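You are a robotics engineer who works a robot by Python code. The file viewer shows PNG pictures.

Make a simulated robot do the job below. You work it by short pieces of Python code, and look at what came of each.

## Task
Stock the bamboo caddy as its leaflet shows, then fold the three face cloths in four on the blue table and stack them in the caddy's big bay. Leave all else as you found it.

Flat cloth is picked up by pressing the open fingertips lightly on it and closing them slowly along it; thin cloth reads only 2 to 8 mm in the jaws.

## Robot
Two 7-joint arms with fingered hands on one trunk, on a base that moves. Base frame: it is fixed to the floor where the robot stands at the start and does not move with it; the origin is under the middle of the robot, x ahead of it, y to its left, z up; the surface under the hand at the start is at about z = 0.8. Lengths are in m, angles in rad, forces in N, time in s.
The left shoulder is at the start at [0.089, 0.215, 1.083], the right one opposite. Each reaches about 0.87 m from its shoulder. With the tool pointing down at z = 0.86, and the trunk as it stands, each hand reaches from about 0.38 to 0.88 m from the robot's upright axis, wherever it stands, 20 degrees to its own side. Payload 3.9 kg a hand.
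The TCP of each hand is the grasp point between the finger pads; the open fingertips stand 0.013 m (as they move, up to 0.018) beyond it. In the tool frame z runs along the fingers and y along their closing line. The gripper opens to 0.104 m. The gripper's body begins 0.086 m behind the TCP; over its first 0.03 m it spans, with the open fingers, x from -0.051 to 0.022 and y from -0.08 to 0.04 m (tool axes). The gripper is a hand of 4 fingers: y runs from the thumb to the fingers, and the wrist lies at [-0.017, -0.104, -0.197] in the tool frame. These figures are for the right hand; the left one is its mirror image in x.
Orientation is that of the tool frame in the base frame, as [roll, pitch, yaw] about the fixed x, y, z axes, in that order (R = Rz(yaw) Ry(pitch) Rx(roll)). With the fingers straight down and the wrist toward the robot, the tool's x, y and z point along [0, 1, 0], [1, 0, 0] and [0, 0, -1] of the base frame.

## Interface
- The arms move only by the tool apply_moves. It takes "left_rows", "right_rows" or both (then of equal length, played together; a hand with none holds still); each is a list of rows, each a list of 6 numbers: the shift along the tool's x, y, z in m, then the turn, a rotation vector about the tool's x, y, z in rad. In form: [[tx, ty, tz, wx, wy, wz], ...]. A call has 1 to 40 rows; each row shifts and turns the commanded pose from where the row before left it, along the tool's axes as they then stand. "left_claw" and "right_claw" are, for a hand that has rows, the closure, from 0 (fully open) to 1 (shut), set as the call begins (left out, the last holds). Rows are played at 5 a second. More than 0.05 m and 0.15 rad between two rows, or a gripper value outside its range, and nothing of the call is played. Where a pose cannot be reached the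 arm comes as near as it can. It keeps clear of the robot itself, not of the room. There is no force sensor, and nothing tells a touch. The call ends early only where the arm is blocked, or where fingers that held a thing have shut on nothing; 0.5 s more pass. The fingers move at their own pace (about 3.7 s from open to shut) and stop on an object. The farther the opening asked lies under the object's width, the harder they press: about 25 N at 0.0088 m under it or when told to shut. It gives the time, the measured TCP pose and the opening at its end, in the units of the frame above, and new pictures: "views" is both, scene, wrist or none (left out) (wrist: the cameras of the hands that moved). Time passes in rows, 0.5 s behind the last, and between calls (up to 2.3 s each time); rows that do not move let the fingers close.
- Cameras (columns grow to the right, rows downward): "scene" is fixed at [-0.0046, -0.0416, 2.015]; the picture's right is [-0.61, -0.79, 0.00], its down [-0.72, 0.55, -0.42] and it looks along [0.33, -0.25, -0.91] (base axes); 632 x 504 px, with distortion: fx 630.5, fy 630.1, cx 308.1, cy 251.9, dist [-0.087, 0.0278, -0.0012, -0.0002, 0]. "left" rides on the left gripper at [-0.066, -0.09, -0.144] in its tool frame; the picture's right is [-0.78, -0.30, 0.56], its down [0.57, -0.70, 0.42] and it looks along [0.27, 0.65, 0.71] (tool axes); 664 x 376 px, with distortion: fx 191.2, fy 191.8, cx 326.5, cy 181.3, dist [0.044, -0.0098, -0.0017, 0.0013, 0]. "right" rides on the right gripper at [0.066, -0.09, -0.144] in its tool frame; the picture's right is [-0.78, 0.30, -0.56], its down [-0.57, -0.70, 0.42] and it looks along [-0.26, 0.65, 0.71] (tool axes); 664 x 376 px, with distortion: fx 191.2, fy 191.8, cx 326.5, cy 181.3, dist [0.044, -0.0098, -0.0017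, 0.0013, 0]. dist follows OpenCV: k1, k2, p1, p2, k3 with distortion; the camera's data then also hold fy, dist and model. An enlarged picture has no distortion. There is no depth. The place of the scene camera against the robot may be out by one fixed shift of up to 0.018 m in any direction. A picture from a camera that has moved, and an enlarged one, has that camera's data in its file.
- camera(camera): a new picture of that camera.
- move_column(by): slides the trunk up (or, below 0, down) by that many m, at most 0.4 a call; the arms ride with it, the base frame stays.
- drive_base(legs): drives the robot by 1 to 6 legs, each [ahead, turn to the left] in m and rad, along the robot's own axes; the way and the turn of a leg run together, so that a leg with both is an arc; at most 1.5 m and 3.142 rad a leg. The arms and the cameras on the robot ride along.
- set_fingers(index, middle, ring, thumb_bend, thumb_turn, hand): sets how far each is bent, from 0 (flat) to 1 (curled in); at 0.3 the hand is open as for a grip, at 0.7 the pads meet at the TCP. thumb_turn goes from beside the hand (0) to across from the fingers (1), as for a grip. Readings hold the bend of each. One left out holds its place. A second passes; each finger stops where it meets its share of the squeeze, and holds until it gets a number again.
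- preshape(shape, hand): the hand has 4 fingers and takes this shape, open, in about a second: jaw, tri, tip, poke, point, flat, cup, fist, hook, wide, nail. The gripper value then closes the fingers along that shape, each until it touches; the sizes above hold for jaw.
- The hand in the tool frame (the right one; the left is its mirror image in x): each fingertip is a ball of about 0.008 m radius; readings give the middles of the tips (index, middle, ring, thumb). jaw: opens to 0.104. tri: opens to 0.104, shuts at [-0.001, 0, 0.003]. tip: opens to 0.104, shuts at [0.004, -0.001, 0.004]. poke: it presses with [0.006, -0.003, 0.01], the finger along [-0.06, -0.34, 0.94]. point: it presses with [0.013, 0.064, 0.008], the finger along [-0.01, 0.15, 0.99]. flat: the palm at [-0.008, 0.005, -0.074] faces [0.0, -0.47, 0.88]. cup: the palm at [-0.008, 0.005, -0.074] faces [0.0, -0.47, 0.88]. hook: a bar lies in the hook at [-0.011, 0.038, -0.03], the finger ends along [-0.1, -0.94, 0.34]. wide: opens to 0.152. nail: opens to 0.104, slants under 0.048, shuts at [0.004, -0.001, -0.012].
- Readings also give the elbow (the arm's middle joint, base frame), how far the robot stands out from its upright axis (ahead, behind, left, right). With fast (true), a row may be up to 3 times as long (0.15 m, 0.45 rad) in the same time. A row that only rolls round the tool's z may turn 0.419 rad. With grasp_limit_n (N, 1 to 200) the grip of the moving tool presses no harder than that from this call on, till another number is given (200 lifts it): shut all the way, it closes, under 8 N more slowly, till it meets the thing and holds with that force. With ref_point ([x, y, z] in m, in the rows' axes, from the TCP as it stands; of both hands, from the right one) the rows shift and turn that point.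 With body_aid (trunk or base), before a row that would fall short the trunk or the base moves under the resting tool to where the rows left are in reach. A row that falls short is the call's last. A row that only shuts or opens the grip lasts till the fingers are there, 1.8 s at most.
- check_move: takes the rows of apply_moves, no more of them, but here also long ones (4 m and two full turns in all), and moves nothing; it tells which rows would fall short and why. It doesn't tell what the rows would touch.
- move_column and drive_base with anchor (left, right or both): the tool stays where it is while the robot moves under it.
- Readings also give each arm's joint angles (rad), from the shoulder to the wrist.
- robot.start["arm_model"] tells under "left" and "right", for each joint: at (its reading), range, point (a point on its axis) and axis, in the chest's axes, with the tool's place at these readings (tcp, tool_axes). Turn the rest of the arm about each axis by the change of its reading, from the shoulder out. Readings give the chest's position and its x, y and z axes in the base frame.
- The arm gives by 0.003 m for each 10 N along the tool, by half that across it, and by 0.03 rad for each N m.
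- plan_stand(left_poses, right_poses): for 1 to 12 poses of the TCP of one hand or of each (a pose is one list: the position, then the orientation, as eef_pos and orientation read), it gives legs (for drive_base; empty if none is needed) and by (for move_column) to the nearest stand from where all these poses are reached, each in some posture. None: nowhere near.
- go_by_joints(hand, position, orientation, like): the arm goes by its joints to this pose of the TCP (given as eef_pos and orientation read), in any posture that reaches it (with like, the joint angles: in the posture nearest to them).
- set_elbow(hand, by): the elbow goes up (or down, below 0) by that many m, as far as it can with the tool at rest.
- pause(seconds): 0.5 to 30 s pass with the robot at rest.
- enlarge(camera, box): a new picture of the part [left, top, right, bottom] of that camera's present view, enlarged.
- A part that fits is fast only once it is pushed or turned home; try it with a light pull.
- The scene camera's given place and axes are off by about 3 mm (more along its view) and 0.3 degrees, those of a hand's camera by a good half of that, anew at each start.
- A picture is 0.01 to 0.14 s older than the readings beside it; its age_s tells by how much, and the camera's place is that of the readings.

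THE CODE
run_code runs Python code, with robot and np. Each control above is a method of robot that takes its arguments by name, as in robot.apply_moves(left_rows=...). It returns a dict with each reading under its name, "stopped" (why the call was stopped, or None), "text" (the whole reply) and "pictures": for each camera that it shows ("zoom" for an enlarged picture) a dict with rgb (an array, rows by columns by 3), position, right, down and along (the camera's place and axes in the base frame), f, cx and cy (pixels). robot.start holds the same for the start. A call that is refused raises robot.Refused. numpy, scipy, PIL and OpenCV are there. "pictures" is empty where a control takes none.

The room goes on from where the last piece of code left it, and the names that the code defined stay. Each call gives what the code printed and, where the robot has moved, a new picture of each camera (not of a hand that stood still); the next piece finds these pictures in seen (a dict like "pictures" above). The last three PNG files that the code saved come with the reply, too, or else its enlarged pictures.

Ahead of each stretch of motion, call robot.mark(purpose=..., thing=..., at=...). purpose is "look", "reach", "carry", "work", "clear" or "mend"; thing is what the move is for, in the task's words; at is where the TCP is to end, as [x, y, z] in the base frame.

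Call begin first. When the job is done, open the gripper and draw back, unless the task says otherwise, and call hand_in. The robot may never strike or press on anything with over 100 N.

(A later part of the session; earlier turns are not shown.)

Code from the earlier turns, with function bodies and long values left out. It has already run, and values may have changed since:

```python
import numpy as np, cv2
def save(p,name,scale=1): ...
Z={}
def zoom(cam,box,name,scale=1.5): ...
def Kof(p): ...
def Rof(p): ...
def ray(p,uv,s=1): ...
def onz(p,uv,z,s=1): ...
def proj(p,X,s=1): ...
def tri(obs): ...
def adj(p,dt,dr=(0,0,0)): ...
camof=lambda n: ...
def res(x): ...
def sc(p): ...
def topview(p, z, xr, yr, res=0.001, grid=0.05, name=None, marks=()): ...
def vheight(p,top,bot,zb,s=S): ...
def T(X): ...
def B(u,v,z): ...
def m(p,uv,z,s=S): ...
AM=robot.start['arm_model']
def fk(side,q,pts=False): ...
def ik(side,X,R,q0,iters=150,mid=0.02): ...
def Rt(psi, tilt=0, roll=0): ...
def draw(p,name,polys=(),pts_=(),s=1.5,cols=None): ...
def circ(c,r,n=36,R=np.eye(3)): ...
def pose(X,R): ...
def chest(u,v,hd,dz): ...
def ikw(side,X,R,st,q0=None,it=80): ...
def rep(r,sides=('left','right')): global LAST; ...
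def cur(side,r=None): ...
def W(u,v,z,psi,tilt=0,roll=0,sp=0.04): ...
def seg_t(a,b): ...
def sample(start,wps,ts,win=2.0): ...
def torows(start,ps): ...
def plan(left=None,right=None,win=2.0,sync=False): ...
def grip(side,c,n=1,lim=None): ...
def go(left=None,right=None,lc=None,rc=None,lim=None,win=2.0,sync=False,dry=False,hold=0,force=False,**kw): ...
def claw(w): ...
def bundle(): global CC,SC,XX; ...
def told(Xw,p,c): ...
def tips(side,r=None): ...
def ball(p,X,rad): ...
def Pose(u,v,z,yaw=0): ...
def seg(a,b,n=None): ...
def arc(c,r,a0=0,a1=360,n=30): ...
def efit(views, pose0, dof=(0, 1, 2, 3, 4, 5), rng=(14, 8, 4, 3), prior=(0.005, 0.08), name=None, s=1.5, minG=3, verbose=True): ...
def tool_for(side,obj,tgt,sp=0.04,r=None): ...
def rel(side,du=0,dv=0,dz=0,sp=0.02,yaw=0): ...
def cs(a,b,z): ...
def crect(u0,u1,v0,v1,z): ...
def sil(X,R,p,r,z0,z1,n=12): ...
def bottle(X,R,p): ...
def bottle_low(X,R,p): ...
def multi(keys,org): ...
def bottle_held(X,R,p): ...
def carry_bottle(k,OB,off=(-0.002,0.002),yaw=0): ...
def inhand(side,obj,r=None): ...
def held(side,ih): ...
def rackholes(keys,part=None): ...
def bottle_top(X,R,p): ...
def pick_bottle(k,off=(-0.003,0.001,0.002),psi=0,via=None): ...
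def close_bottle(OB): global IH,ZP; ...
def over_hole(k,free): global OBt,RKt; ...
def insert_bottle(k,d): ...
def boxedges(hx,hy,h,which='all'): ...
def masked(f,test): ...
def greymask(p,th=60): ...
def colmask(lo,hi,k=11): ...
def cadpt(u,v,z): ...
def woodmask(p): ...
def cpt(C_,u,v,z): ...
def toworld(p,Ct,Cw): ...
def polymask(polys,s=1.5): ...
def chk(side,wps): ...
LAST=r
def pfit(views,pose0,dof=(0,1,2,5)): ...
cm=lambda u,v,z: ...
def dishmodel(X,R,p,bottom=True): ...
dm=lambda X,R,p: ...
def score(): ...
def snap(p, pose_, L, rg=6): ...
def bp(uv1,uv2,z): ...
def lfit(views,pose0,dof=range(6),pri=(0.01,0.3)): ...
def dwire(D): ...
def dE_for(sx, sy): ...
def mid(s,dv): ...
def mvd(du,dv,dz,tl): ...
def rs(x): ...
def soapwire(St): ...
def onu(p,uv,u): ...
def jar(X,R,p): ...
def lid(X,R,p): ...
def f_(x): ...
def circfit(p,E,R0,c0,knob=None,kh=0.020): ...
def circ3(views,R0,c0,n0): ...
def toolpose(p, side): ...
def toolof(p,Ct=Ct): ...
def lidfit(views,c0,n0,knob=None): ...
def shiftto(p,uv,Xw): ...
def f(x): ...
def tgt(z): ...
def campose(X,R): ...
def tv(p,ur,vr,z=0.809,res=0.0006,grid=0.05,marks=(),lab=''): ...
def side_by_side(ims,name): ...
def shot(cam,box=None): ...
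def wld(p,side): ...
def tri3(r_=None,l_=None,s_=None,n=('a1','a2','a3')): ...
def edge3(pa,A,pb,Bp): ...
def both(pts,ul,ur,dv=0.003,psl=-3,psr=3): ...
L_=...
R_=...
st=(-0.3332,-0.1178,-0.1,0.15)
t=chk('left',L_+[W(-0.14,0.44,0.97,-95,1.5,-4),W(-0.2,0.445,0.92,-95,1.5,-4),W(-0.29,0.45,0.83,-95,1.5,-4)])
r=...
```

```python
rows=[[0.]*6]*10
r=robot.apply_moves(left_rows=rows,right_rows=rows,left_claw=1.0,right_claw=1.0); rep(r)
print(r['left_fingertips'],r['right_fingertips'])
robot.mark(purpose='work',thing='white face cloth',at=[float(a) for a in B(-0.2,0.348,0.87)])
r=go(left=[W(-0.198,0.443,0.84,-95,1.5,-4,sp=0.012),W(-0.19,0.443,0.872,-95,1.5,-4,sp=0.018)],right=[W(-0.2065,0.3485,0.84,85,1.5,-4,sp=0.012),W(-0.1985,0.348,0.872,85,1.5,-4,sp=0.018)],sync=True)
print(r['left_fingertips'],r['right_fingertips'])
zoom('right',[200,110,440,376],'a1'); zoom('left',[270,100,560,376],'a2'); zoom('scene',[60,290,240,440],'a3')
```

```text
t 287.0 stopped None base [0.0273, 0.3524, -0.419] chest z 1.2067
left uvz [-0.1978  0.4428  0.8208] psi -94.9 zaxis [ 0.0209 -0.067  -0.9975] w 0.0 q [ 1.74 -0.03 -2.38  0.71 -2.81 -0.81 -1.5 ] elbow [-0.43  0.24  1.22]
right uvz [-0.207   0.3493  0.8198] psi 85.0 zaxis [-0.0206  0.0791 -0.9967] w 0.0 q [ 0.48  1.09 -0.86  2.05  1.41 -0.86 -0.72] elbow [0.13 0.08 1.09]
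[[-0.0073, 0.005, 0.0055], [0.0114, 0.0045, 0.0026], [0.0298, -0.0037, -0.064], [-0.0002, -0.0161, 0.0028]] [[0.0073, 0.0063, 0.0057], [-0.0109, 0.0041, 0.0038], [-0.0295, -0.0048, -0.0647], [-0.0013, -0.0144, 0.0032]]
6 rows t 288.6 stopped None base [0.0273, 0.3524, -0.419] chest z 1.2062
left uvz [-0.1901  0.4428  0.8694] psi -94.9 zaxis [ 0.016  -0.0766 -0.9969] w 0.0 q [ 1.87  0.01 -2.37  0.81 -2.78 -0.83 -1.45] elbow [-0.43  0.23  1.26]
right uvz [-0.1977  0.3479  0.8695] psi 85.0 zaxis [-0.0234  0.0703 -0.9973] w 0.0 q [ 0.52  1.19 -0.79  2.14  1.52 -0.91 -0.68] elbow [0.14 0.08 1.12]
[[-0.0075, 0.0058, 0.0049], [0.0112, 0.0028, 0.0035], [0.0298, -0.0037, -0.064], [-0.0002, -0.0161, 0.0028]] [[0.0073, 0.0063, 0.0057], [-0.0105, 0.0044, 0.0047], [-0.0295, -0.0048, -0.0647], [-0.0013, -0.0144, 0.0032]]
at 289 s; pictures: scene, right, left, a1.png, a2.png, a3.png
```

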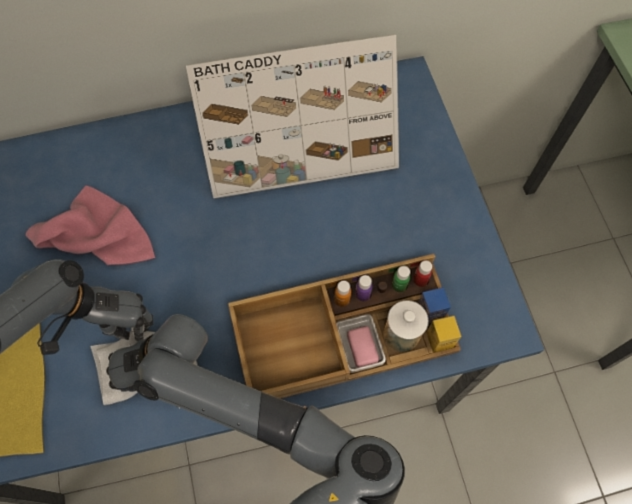

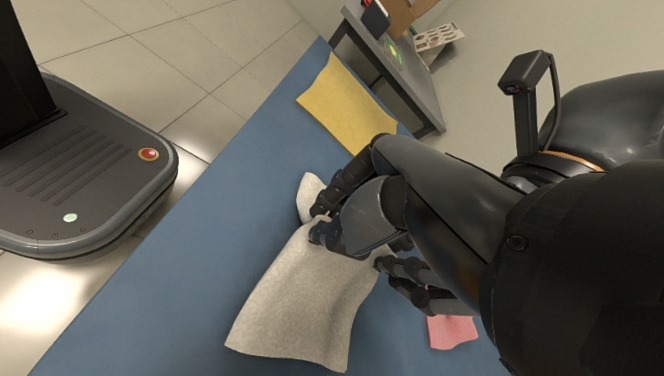

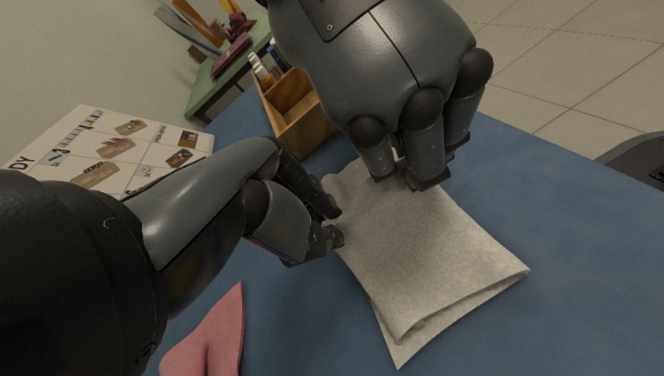

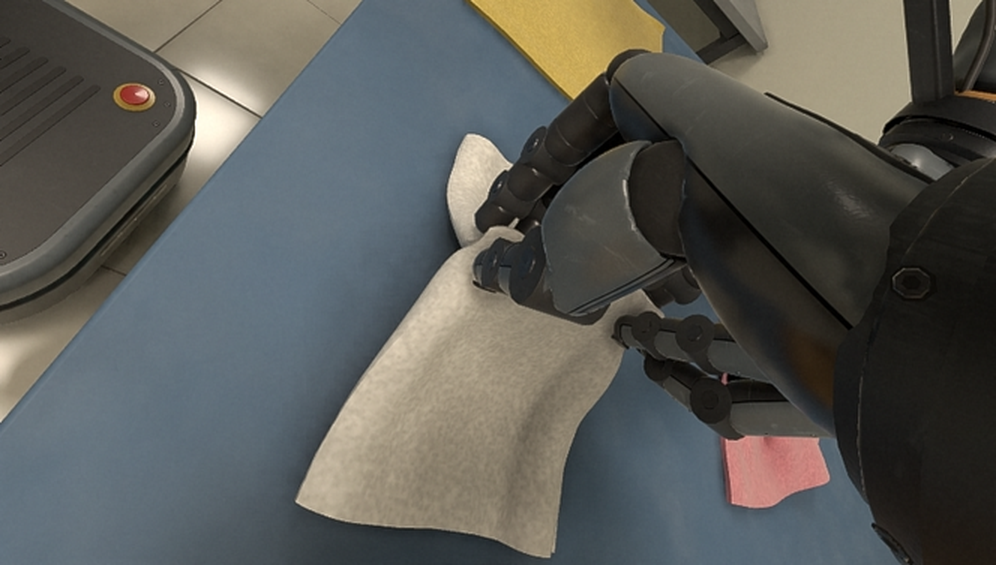

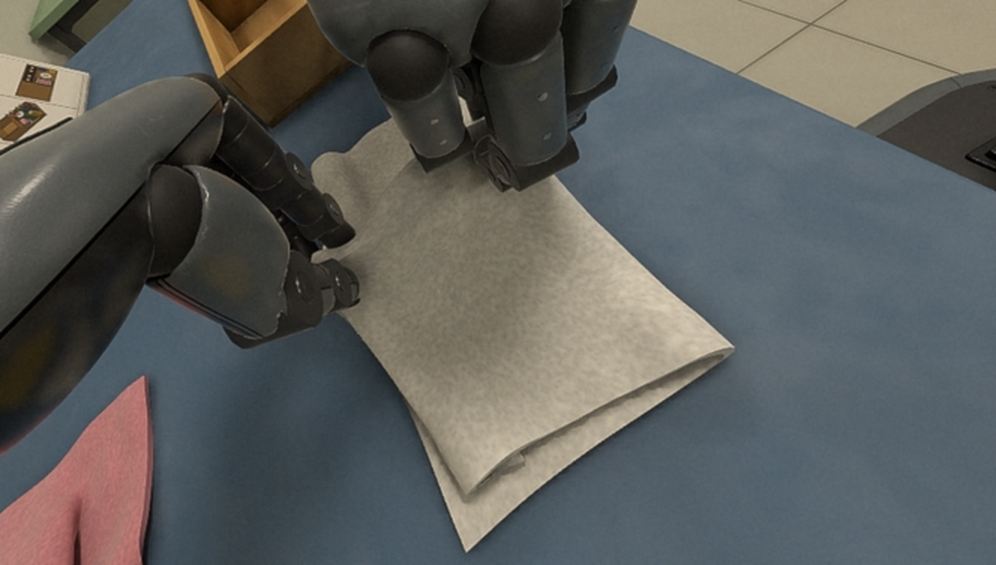

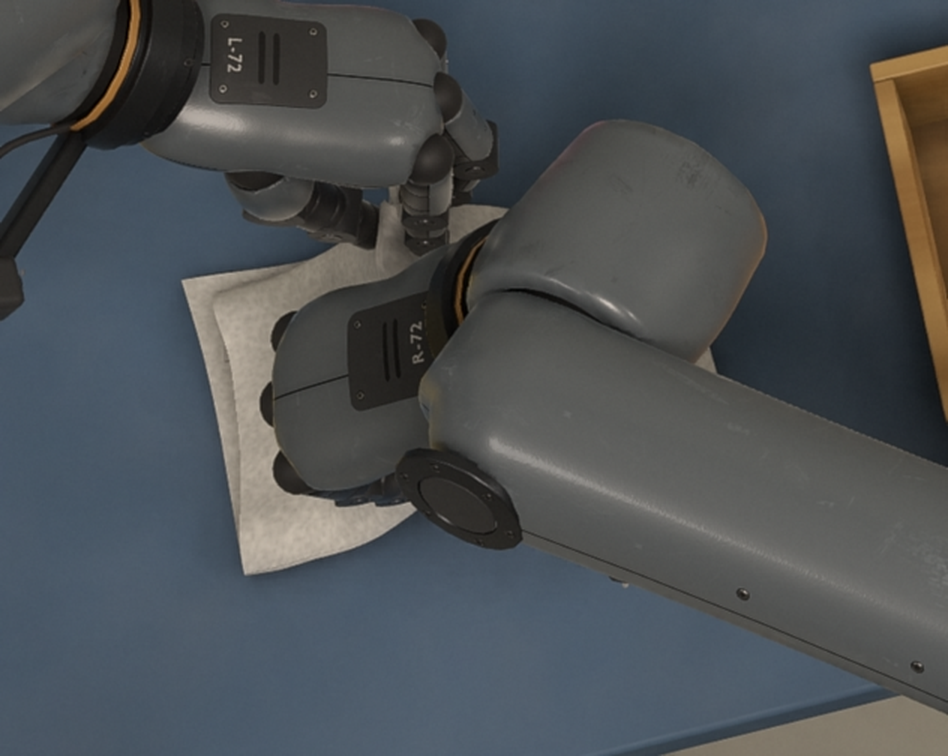

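```python
r=go(left=[W(-0.165,0.442,0.92,-94,1.5,-4,sp=0.02),W(-0.135,0.441,0.943,-93,1.5,-4,sp=0.018)],right=[W(-0.172,0.347,0.92,86,1.5,-4,sp=0.02),W(-0.140,0.346,0.943,87,1.5,-4,sp=0.018)],sync=True)
print(r['left_fingertips'],r['right_fingertips'])
zoom('right',[200,130,440,376],'a1'); zoom('left',[270,130,520,376],'a2'); zoom('scene',[60,270,240,420],'a3')
```

```text
7 rows t 290.8 stopped None base [0.0273, 0.3524, -0.419] chest z 1.2074
left uvz [-0.1355  0.441   0.9435] psi -93.1 zaxis [ 0.0226 -0.0713 -0.9972] w 0.0 q [ 2.01 -0.03 -2.31  0.78 -2.82 -0.86 -1.26] elbow [-0.41  0.22  1.29]
right uvz [-0.1403  0.3459  0.9434] psi 87.1 zaxis [-0.0239  0.0713 -0.9972] w 0.0 q [ 0.48  1.4  -0.56  2.17  1.85 -1.02 -0.84] elbow [0.16 0.05 1.17]
[[-0.0075, 0.0058, 0.0049], [0.0112, 0.0028, 0.0035], [0.0298, -0.0037, -0.064], [0.0011, -0.0158, 0.0035]] [[0.0073, 0.0063, 0.0057], [-0.0105, 0.0044, 0.0047], [-0.0295, -0.0048, -0.0647], [-0.0013, -0.0144, 0.0032]]
at 292 s; pictures: scene, right, left, a1.png, a2.png, a3.png
```

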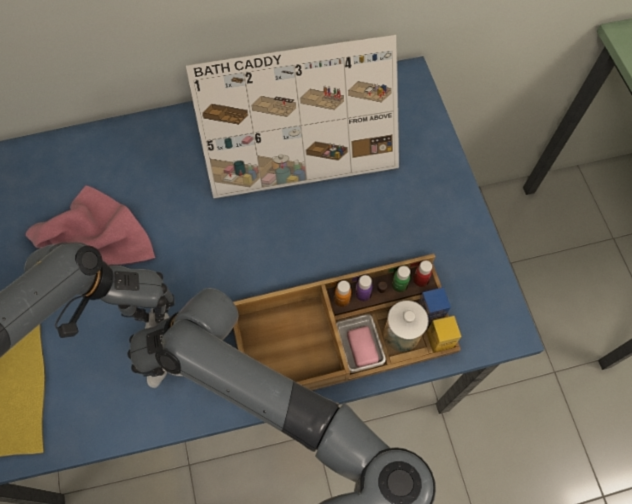

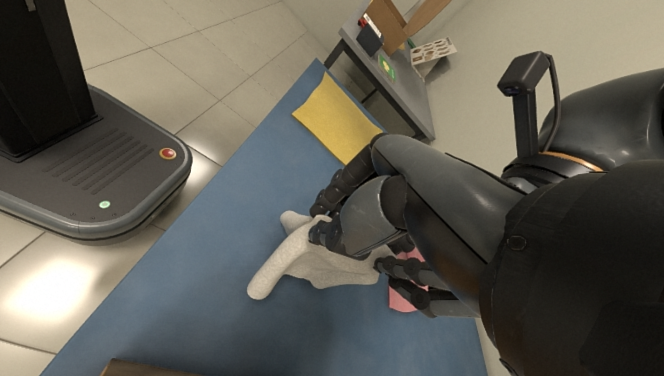

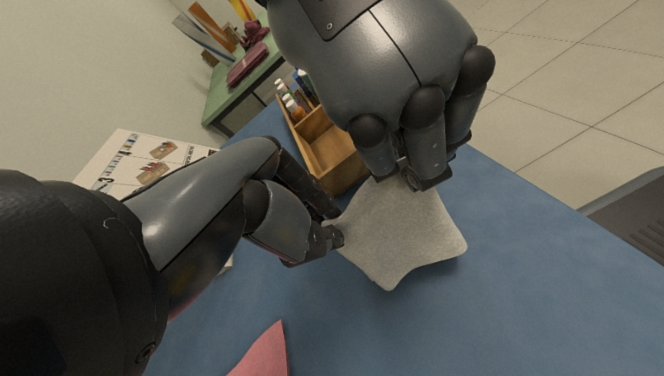

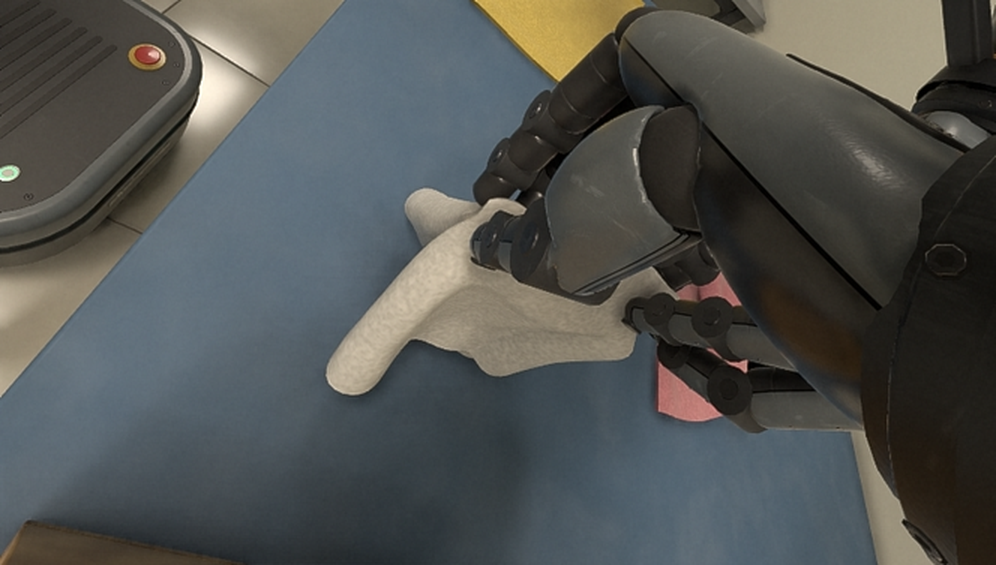

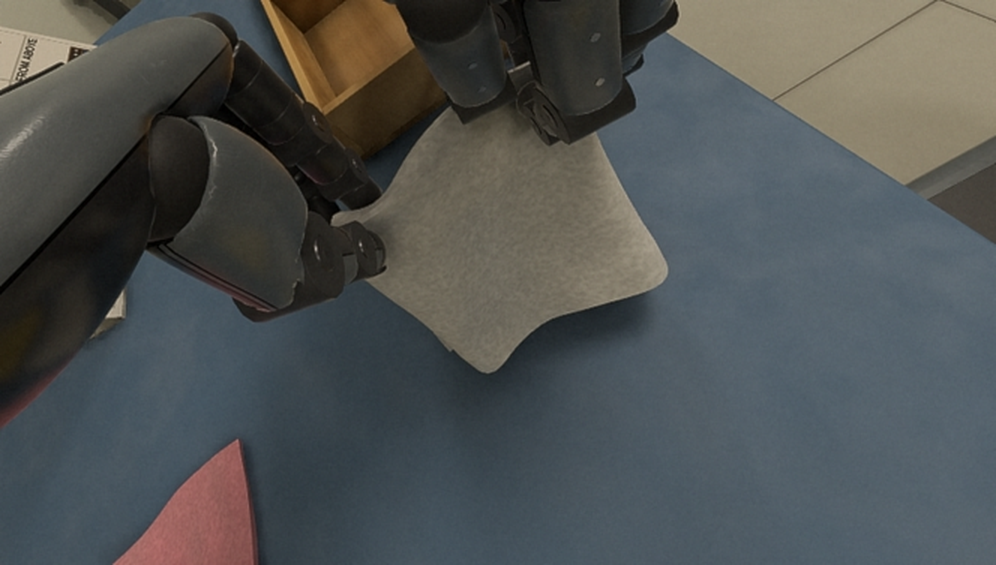

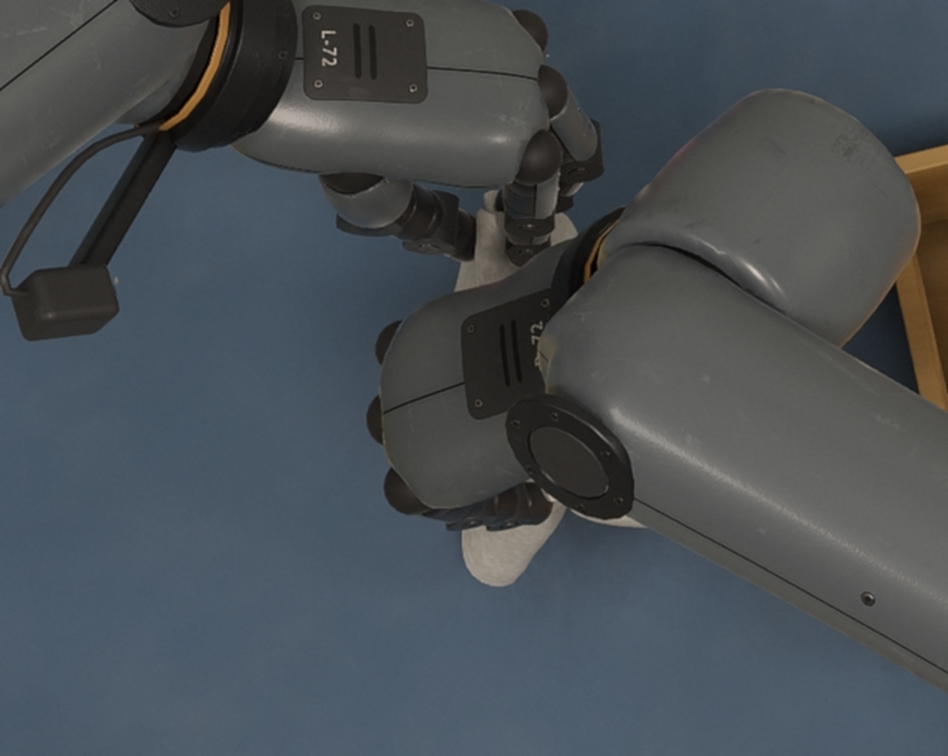

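```python
OFFR=B(0.004,0.0075,0.002); OFFL=B(0.003,0.004,0.002)
tri3((420,197),(658,273),(495,575))
for z in(0.825,0.84,0.855): print(z,'left far',m(wld(Z['a2'],'left'),(487,368),z),'right near',m(wld(Z['a1'],'right'),(350,385),z),'right far',m(wld(Z['a1'],'right'),(495,370),z))
```

```text
[-0.1796  0.354   0.8332] [0.0021, 0.0014, 0.003]
0.825 left far [-0.1775  0.4503  0.825 ] right near [-0.077   0.3651  0.825 ] right far [-0.1124  0.4482  0.825 ]
0.84 left far [-0.1803  0.4471  0.84  ] right near [-0.0752  0.3597  0.84  ] right far [-0.1085  0.4379  0.84  ]
0.855 left far [-0.1832  0.4439  0.855 ] right near [-0.0733  0.3544  0.855 ] right far [-0.1046  0.4277  0.855 ]
at 292 s; pictures: none, as the robot has not moved
```

```python
for th in(45,35,25):
    L_=[W(-0.135,0.441,0.938,-93,th,-4,sp=0.02)]; R_=[W(-0.140,0.346,0.938,87,-th,-4,sp=0.02)]
    print(th); go(left=L_+[W(-0.22,0.445,0.90,-93,th,-4)],right=R_+[W(-0.225,0.35,0.90,87,-th,-4)],sync=True,dry=True)
```

```text
45
11 rows; CHECK: every row is in reach
left fingertips at the last pose, as now bent (base frame): [[0.487, 0.017, 0.901], [0.504, 0.011, 0.9], [0.548, 0.046, 0.941], [0.502, 0.028, 0.887]]
right fingertips at the last pose, as now bent (base frame): [[0.405, 0.067, 0.892], [0.421, 0.058, 0.894], [0.454, 0.091, 0.95], [0.406, 0.052, 0.908]]
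35
9 rows; CHECK: every row is in reach
left fingertips at the last pose, as now bent (base frame): [[0.487, 0.017, 0.9], [0.504, 0.011, 0.899], [0.545, 0.039, 0.949], [0.503, 0.03, 0.889]]
right fingertips at the last pose, as now bent (base frame): [[0.406, 0.068, 0.892], [0.421, 0.059, 0.894], [0.449, 0.083, 0.957], [0.406, 0.051, 0.905]]
25
8 rows; CHECK: every row is in reach
left fingertips at the last pose, as now bent (base frame): [[0.487, 0.017, 0.899], [0.504, 0.012, 0.898], [0.54, 0.031, 0.955], [0.503, 0.032, 0.891]]
right fingertips at the last pose, as now bent (base frame): [[0.406, 0.069, 0.892], [0.422, 0.06, 0.894], [0.444, 0.073, 0.962], [0.405, 0.051, 0.903]]
at 292 s; pictures: scene
```

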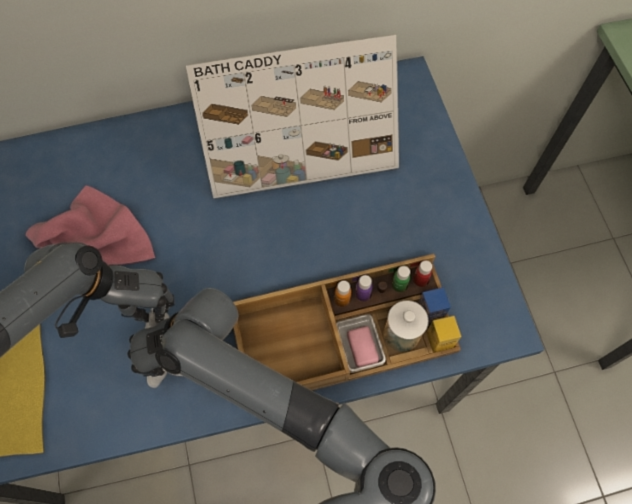

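```python
robot.mark(purpose='work',thing='white face cloth',at=[float(a) for a in B(-0.14,0.346,0.94)])
r=go(left=[W(-0.135,0.441,0.942,-93,45,-4,sp=0.02)],right=[W(-0.140,0.346,0.942,87,-45,-4,sp=0.02)],sync=True)
print(r['left_fingertips'],r['right_fingertips'])
zoom('right',[150,130,440,376],'a1'); zoom('left',[270,130,560,376],'a2'); zoom('scene',[60,270,240,420],'a3')
```

```text
8 rows t 293.8 stopped None base [0.0273, 0.3524, -0.419] chest z 1.2075
left uvz [-0.1356  0.4408  0.9419] psi -93.2 zaxis [ 0.6958 -0.1054 -0.7104] w 0.0 q [ 1.57  0.26 -1.94  0.79 -2.49 -0.97 -2.  ] elbow [-0.52  0.26  1.2 ]
right uvz [-0.1396  0.3458  0.9415] psi 87.1 zaxis [ 0.7052  0.0309 -0.7083] w 0.0 q [ 0.96  1.05 -1.05  2.16  1.25 -1.7  -0.31] elbow [0.09 0.16 1.15]
[[-0.0073, 0.0082, 0.0059], [0.0109, 0.0046, 0.0045], [0.0298, -0.0037, -0.064], [0.0, -0.0133, 0.0027]] [[0.0078, 0.0042, 0.004], [-0.0111, 0.0031, 0.0045], [-0.0295, -0.0048, -0.0647], [-0.0007, -0.0149, 0.004]]
at 294 s; pictures: scene, right, left, a1.png, a2.png, a3.png
```

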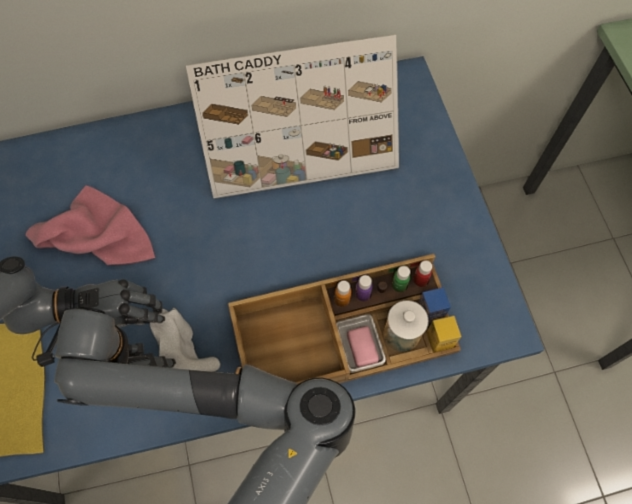

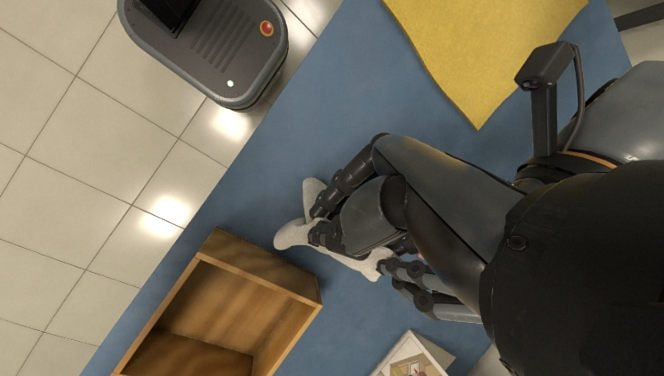

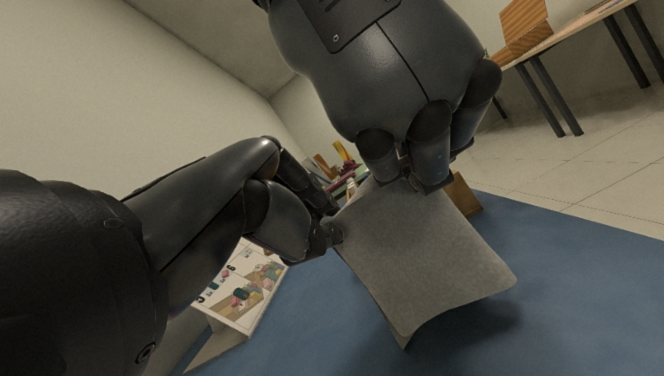

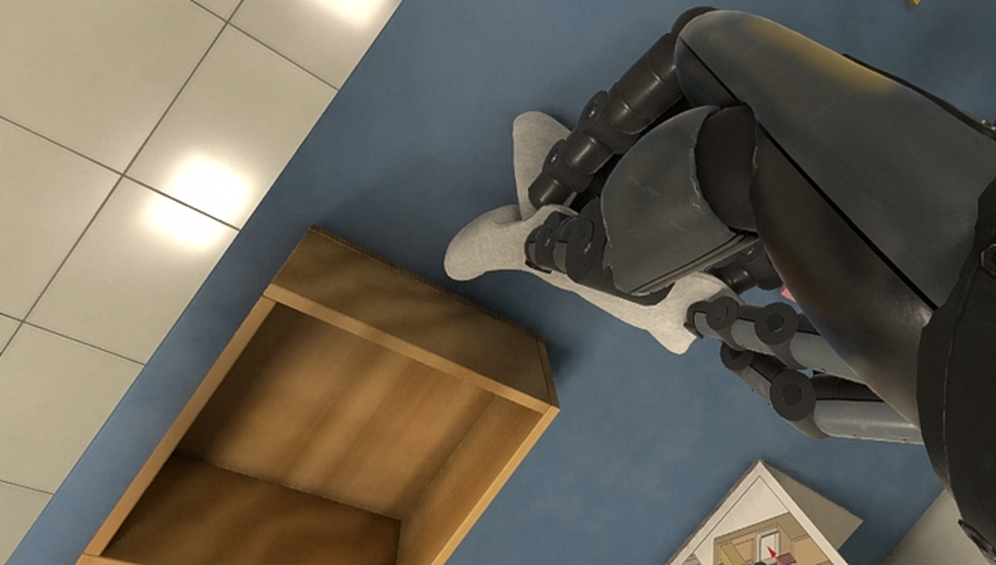

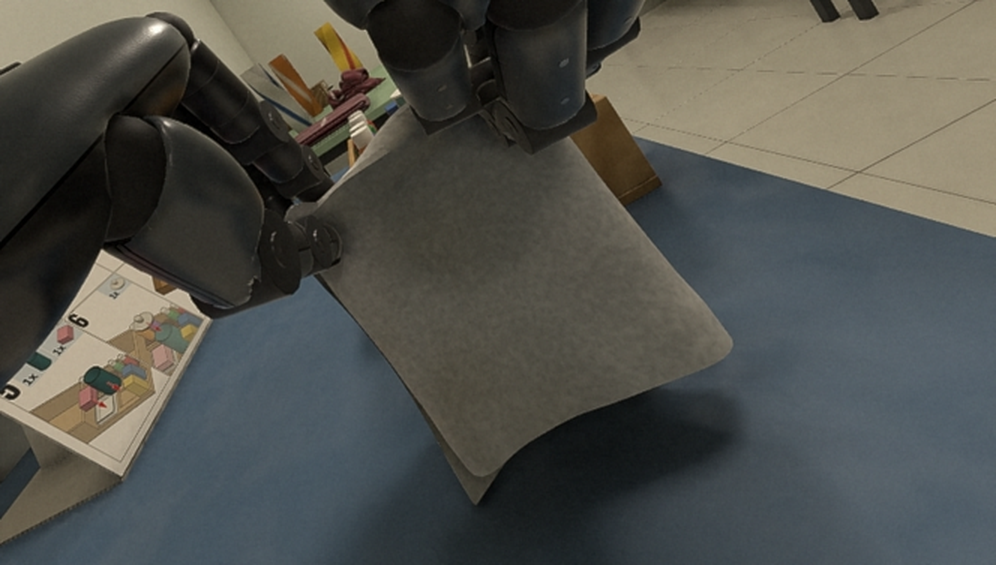

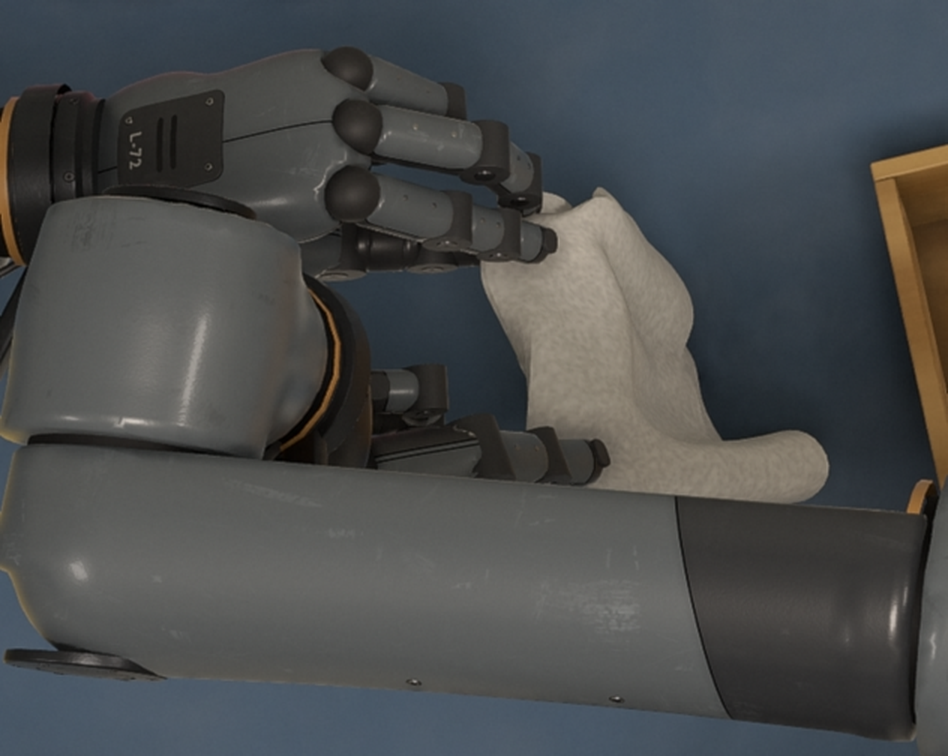

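```python
tri3((525,117),(728,352)); tri3((458,268),None,(815,465))
for z in(0.815,0.825,0.835): print(z,'left far inner',m(wld(Z['a2'],'left'),(476,503),z),'outer',m(wld(Z['a2'],'left'),(482,474),z),'mid',m(wld(Z['a2'],'left'),(580,415),z))
```

```text
[-0.1443  0.3454  0.8266] [0.0001, 0.0001]
[-0.0508  0.359   0.857 ] [0.0013, 0.0013]
0.815 left far inner [-0.1436  0.4517  0.815 ] outer [-0.1341  0.4459  0.815 ] mid [-0.1296  0.3999  0.815 ]
0.825 left far inner [-0.1529  0.4486  0.825 ] outer [-0.1438  0.443   0.825 ] mid [-0.1397  0.3997  0.825 ]
0.835 left far inner [-0.1621  0.4454  0.835 ] outer [-0.1536  0.4402  0.835 ] mid [-0.1497  0.3996  0.835 ]
at 294 s; pictures: none, as the robot has not moved
```

```python
def opp(pts,vl,vr,du=-0.004,psi=87):
    return dict(left=[W(u,vl,z,psi-180,t,-4,sp=sp) for u,z,t,sp in pts],right=[W(u+du,vr,z,psi,-t,-4,sp=sp) for u,z,t,sp in pts],sync=True)
robot.mark(purpose='work',thing='white face cloth',at=[float(a) for a in B(-0.30,0.346,0.836)])
r=go(**opp([(-0.165,0.922,45,0.02),(-0.205,0.905,45,0.02),(-0.255,0.872,40,0.02),(-0.296,0.836,25,0.014)],0.441,0.346))
print(r['left_fingertips'],r['right_fingertips'])
zoom('right',[150,130,440,376],'a1'); zoom('left',[270,130,560,376],'a2'); zoom('scene',[40,290,220,440],'a3')
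```

```text
13 rows t 297.1 stopped None base [0.0273, 0.3524, -0.419] chest z 1.2075
left uvz [-0.2949  0.4417  0.8355] psi -92.9 zaxis [ 0.4288 -0.0894 -0.8989] w 0.0 q [ 1.56  0.44 -2.17  0.95 -2.63 -0.94 -2.01] elbow [-0.57  0.26  1.21]
right uvz [-0.2995  0.3464  0.8356] psi 86.9 zaxis [ 0.4322  0.0445 -0.9007] w 0.0 q [ 0.87  0.7  -1.17  1.94  1.04 -1.35 -0.22] elbow [0.02 0.18 1.08]
[[-0.0074, 0.0075, 0.005], [0.0114, 0.0011, 0.0034], [0.0298, -0.0037, -0.064], [0.0001, -0.0147, 0.0035]] [[0.0066, 0.0053, 0.0038], [-0.0111, 0.0031, 0.0045], [-0.0295, -0.0048, -0.0647], [-0.0007, -0.0149, 0.004]]
at 298 s; pictures: scene, right, left, a1.png, a2.png, a3.png
```

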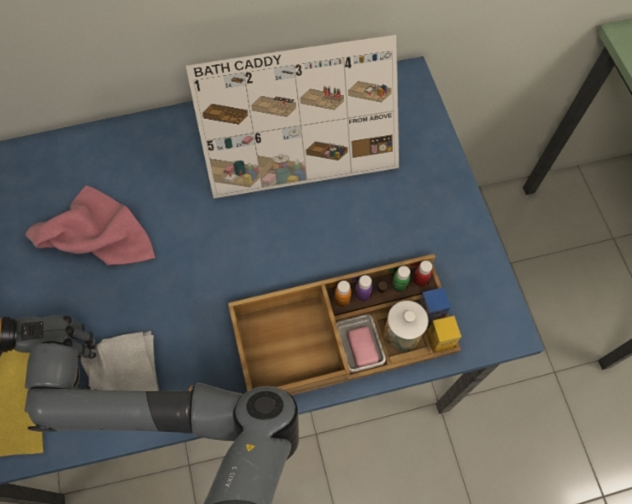

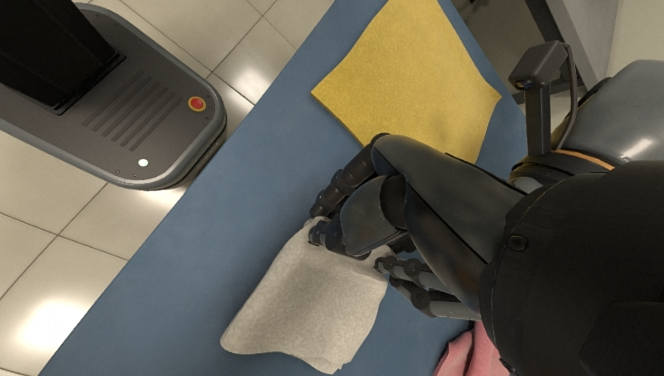

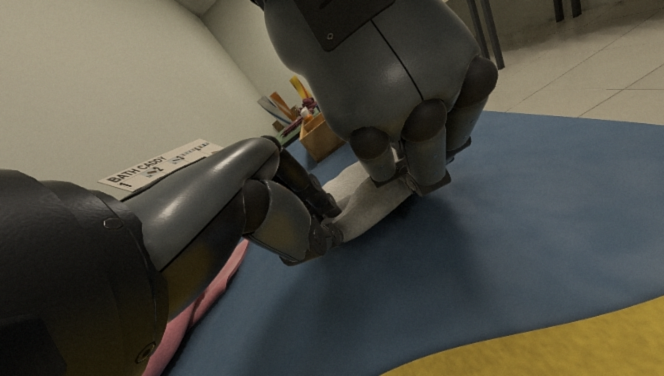

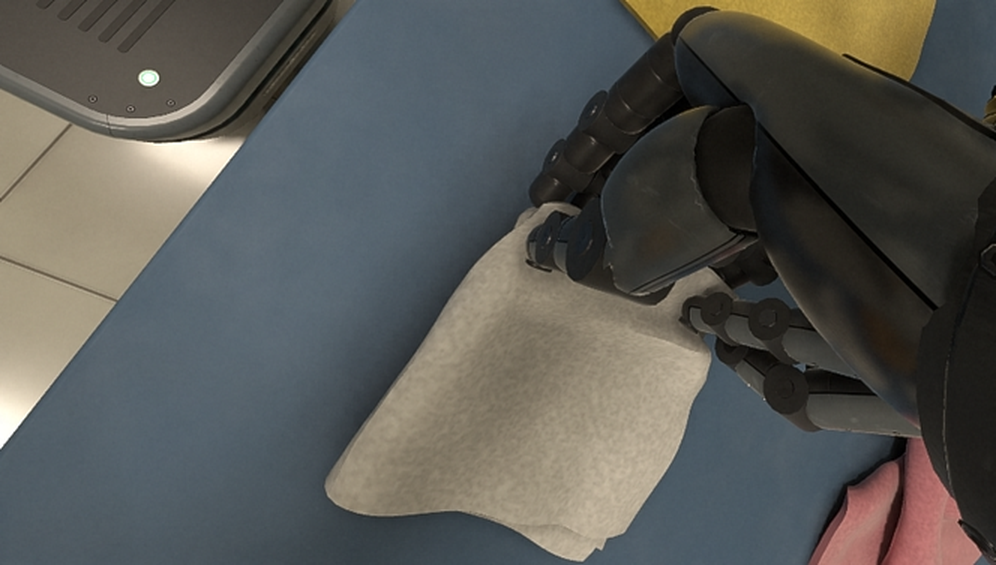

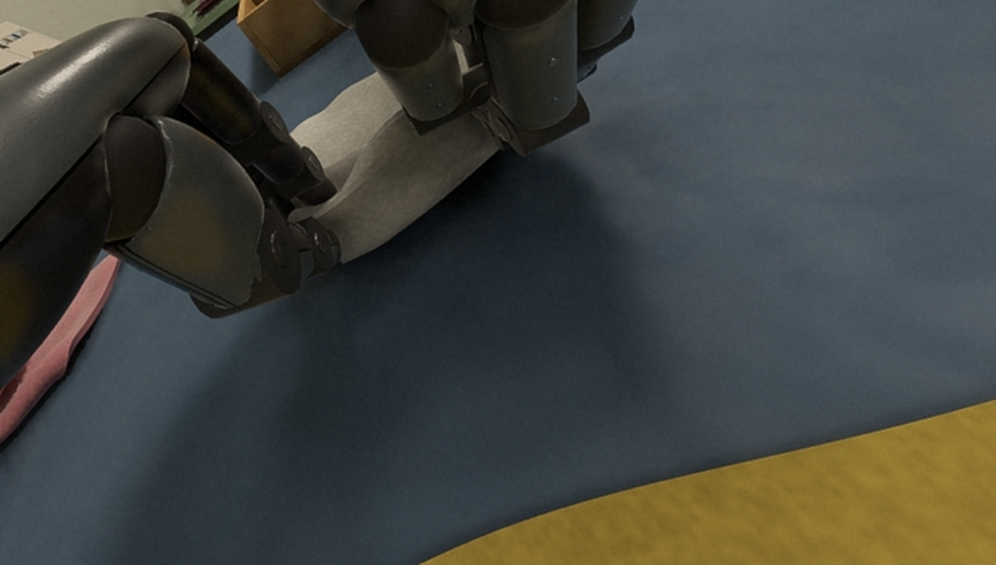

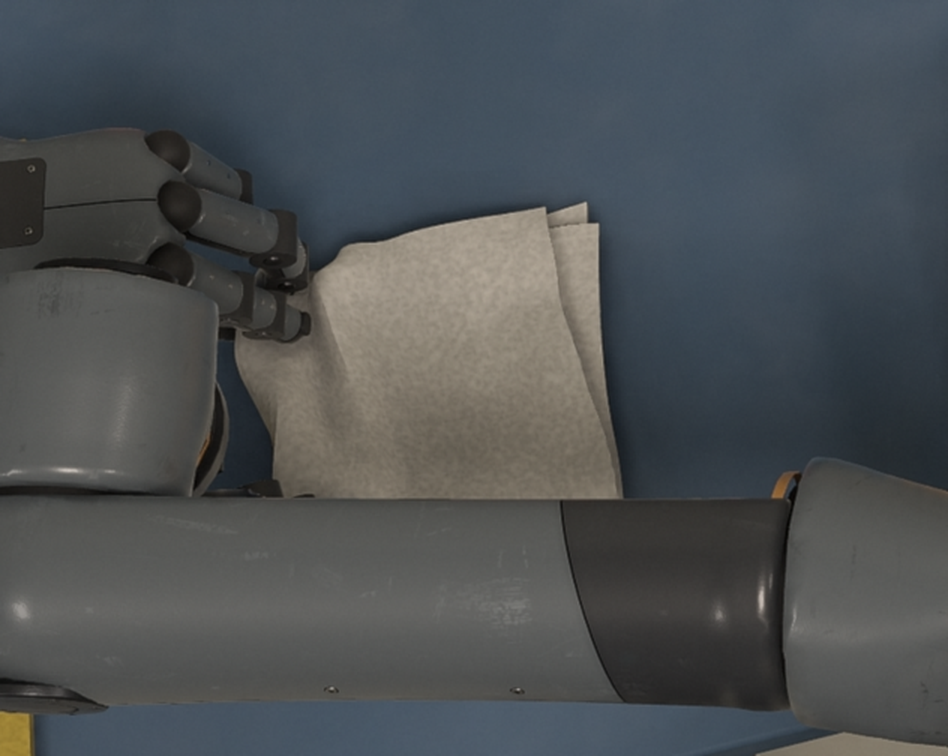

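```python
robot.mark(purpose='clear',thing='white face cloth',at=[float(a) for a in B(-0.28,0.37,0.92)])
r=robot.apply_moves(left_rows=[[0.]*6],right_rows=[[0.]*6],left_claw=claw(0.04),right_claw=claw(0.04)); rep(r)
L_=[W(-0.308,0.441,0.875,-93,20,-4,sp=0.02),W(-0.45,0.46,0.95,-60,5,0,sp=0.04),W(-0.56,0.44,0.97,-30,0,0,sp=0.04)]
R_=[W(-0.312,0.346,0.875,87,-20,-4,sp=0.02),W(-0.30,0.36,0.915,87,-8,-2,sp=0.02),W(-0.28,0.385,0.92,87,0,0,sp=0.02)]
r=go(left=L_,right=R_,sync=True,lc=claw(0.05),rc=claw(0.06))
zoom('right',[200,150,420,376],'a1'); zoom('left',[380,0,664,200],'a2'); zoom('scene',[40,290,220,440],'a3')
```

```text
t 299.2 stopped None base [0.0273, 0.3524, -0.419] chest z 1.2075
left uvz [-0.2952  0.442   0.8355] psi -92.9 zaxis [ 0.427  -0.0893 -0.8998] w 0.0394 q [ 1.56  0.44 -2.17  0.95 -2.63 -0.94 -2.01] elbow [-0.57  0.26  1.21]
right uvz [-0.2997  0.3464  0.8356] psi 86.9 zaxis [ 0.4322  0.0445 -0.9007] w 0.0416 q [ 0.87  0.7  -1.17  1.94  1.04 -1.35 -0.22] elbow [0.02 0.18 1.08]
13 rows; CHECK: left hand would fall short: row 10, 11, 12, 13 (row 10: joint 3, 5 at its end (1 is at the shoulder); short by 0.016 m and 0.07 rad; another posture of the arm reaches the last pose; with body_aid the robot looks for a place from which the rows are in reach)
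left fingertips at the last pose, as now bent (base frame): [[0.638, 0.305, 0.966], [0.654, 0.316, 0.966], [0.649, 0.356, 1.024], [0.612, 0.356, 0.967]]
right fingertips at the last pose, as now bent (base frame): [[0.47, 0.129, 0.916], [0.487, 0.12, 0.916], [0.488, 0.08, 0.974], [0.451, 0.073, 0.917]]
Traceback (most recent call last):
  File "code166", line 5, in <module>
    r=go(left=L_,right=R_,sync=True,lc=claw(0.05),rc=claw(0.06))
  File "code17", line 10, in go
    raise RuntimeError('not in reach')
RuntimeError: not in reach
at 299 s; pictures: scene, right, left
```

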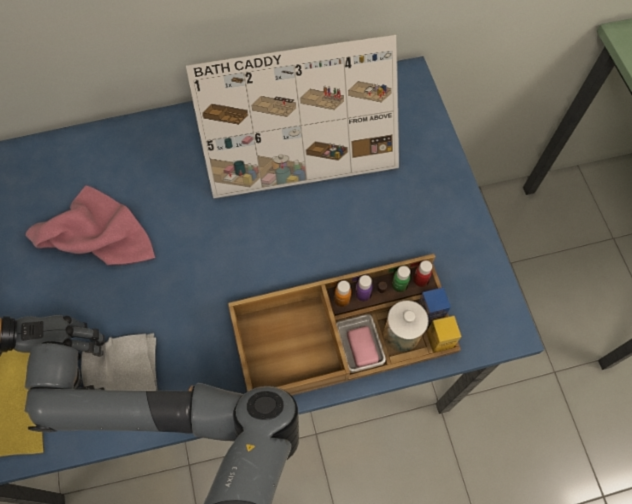

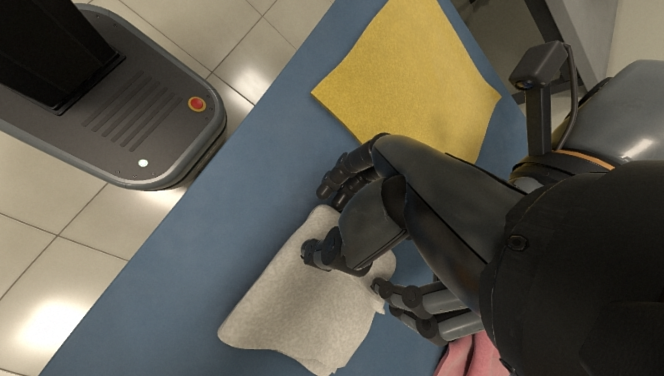

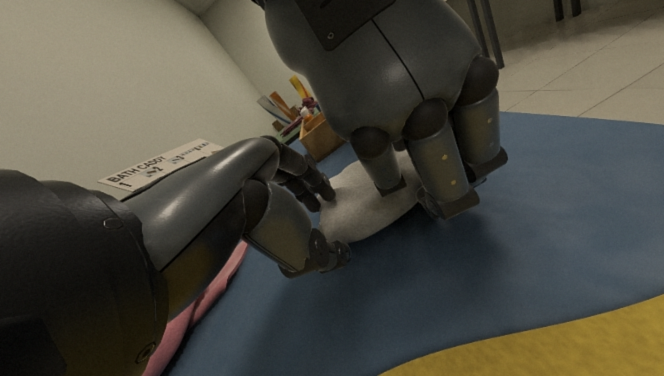

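```python
L_=[W(-0.314,0.441,0.875,-93,22,-4,sp=0.02),W(-0.37,0.46,0.95,-88,15,0,sp=0.035)]
R_=[W(-0.318,0.346,0.875,87,-22,-4,sp=0.02),W(-0.29,0.35,0.92,87,-3,-2,sp=0.02)]
r=go(left=L_,right=R_,sync=True,lc=claw(0.05),rc=claw(0.06))
st=(-0.3332,-0.1178,-0.1,0.15)
w=W(-0.64,0.41,0.93,-5,1.5)
for q0 in ([0.3,0.8,-0.5,1.9,0.4,-1.1,0.8],LAST['left_joint angles']):
    q,e,Ps=ikw('left',w[0],w[1],st,q0); print(np.round(q,2),round(e,4),np.round(Ps[3],2))
zoom('right',[200,150,420,376],'a1'); zoom('left',[270,130,560,376],'a2'); zoom('scene',[40,290,220,440],'a3')
```

```text
7 rows t 301.0 stopped None base [0.0273, 0.3524, -0.419] chest z 1.2081
left uvz [-0.3696  0.4593  0.9497] psi -87.9 zaxis [ 0.2583  0.0144 -0.966 ] w 0.0484 q [ 1.98  0.68 -2.38  1.34 -2.62 -0.8  -1.89] elbow [-0.61  0.23  1.35]
right uvz [-0.2892  0.3497  0.9204] psi 86.7 zaxis [ 0.0496  0.0342 -0.9982] w 0.0586 q [ 0.71  0.93 -0.84  2.13  1.35 -1.15 -0.38] elbow [0.08 0.14 1.09]
[ 0.03  1.17 -0.26  2.21  0.71 -1.09  0.7 ] 0.0 [-0.82 -0.01  1.09]
[ 1.43  1.7  -1.75  1.95 -1.91  0.54 -2.43] 0.0 [-0.82  0.05  1.29]
at 301 s; pictures: scene, right, left, a1.png, a2.png, a3.png
```

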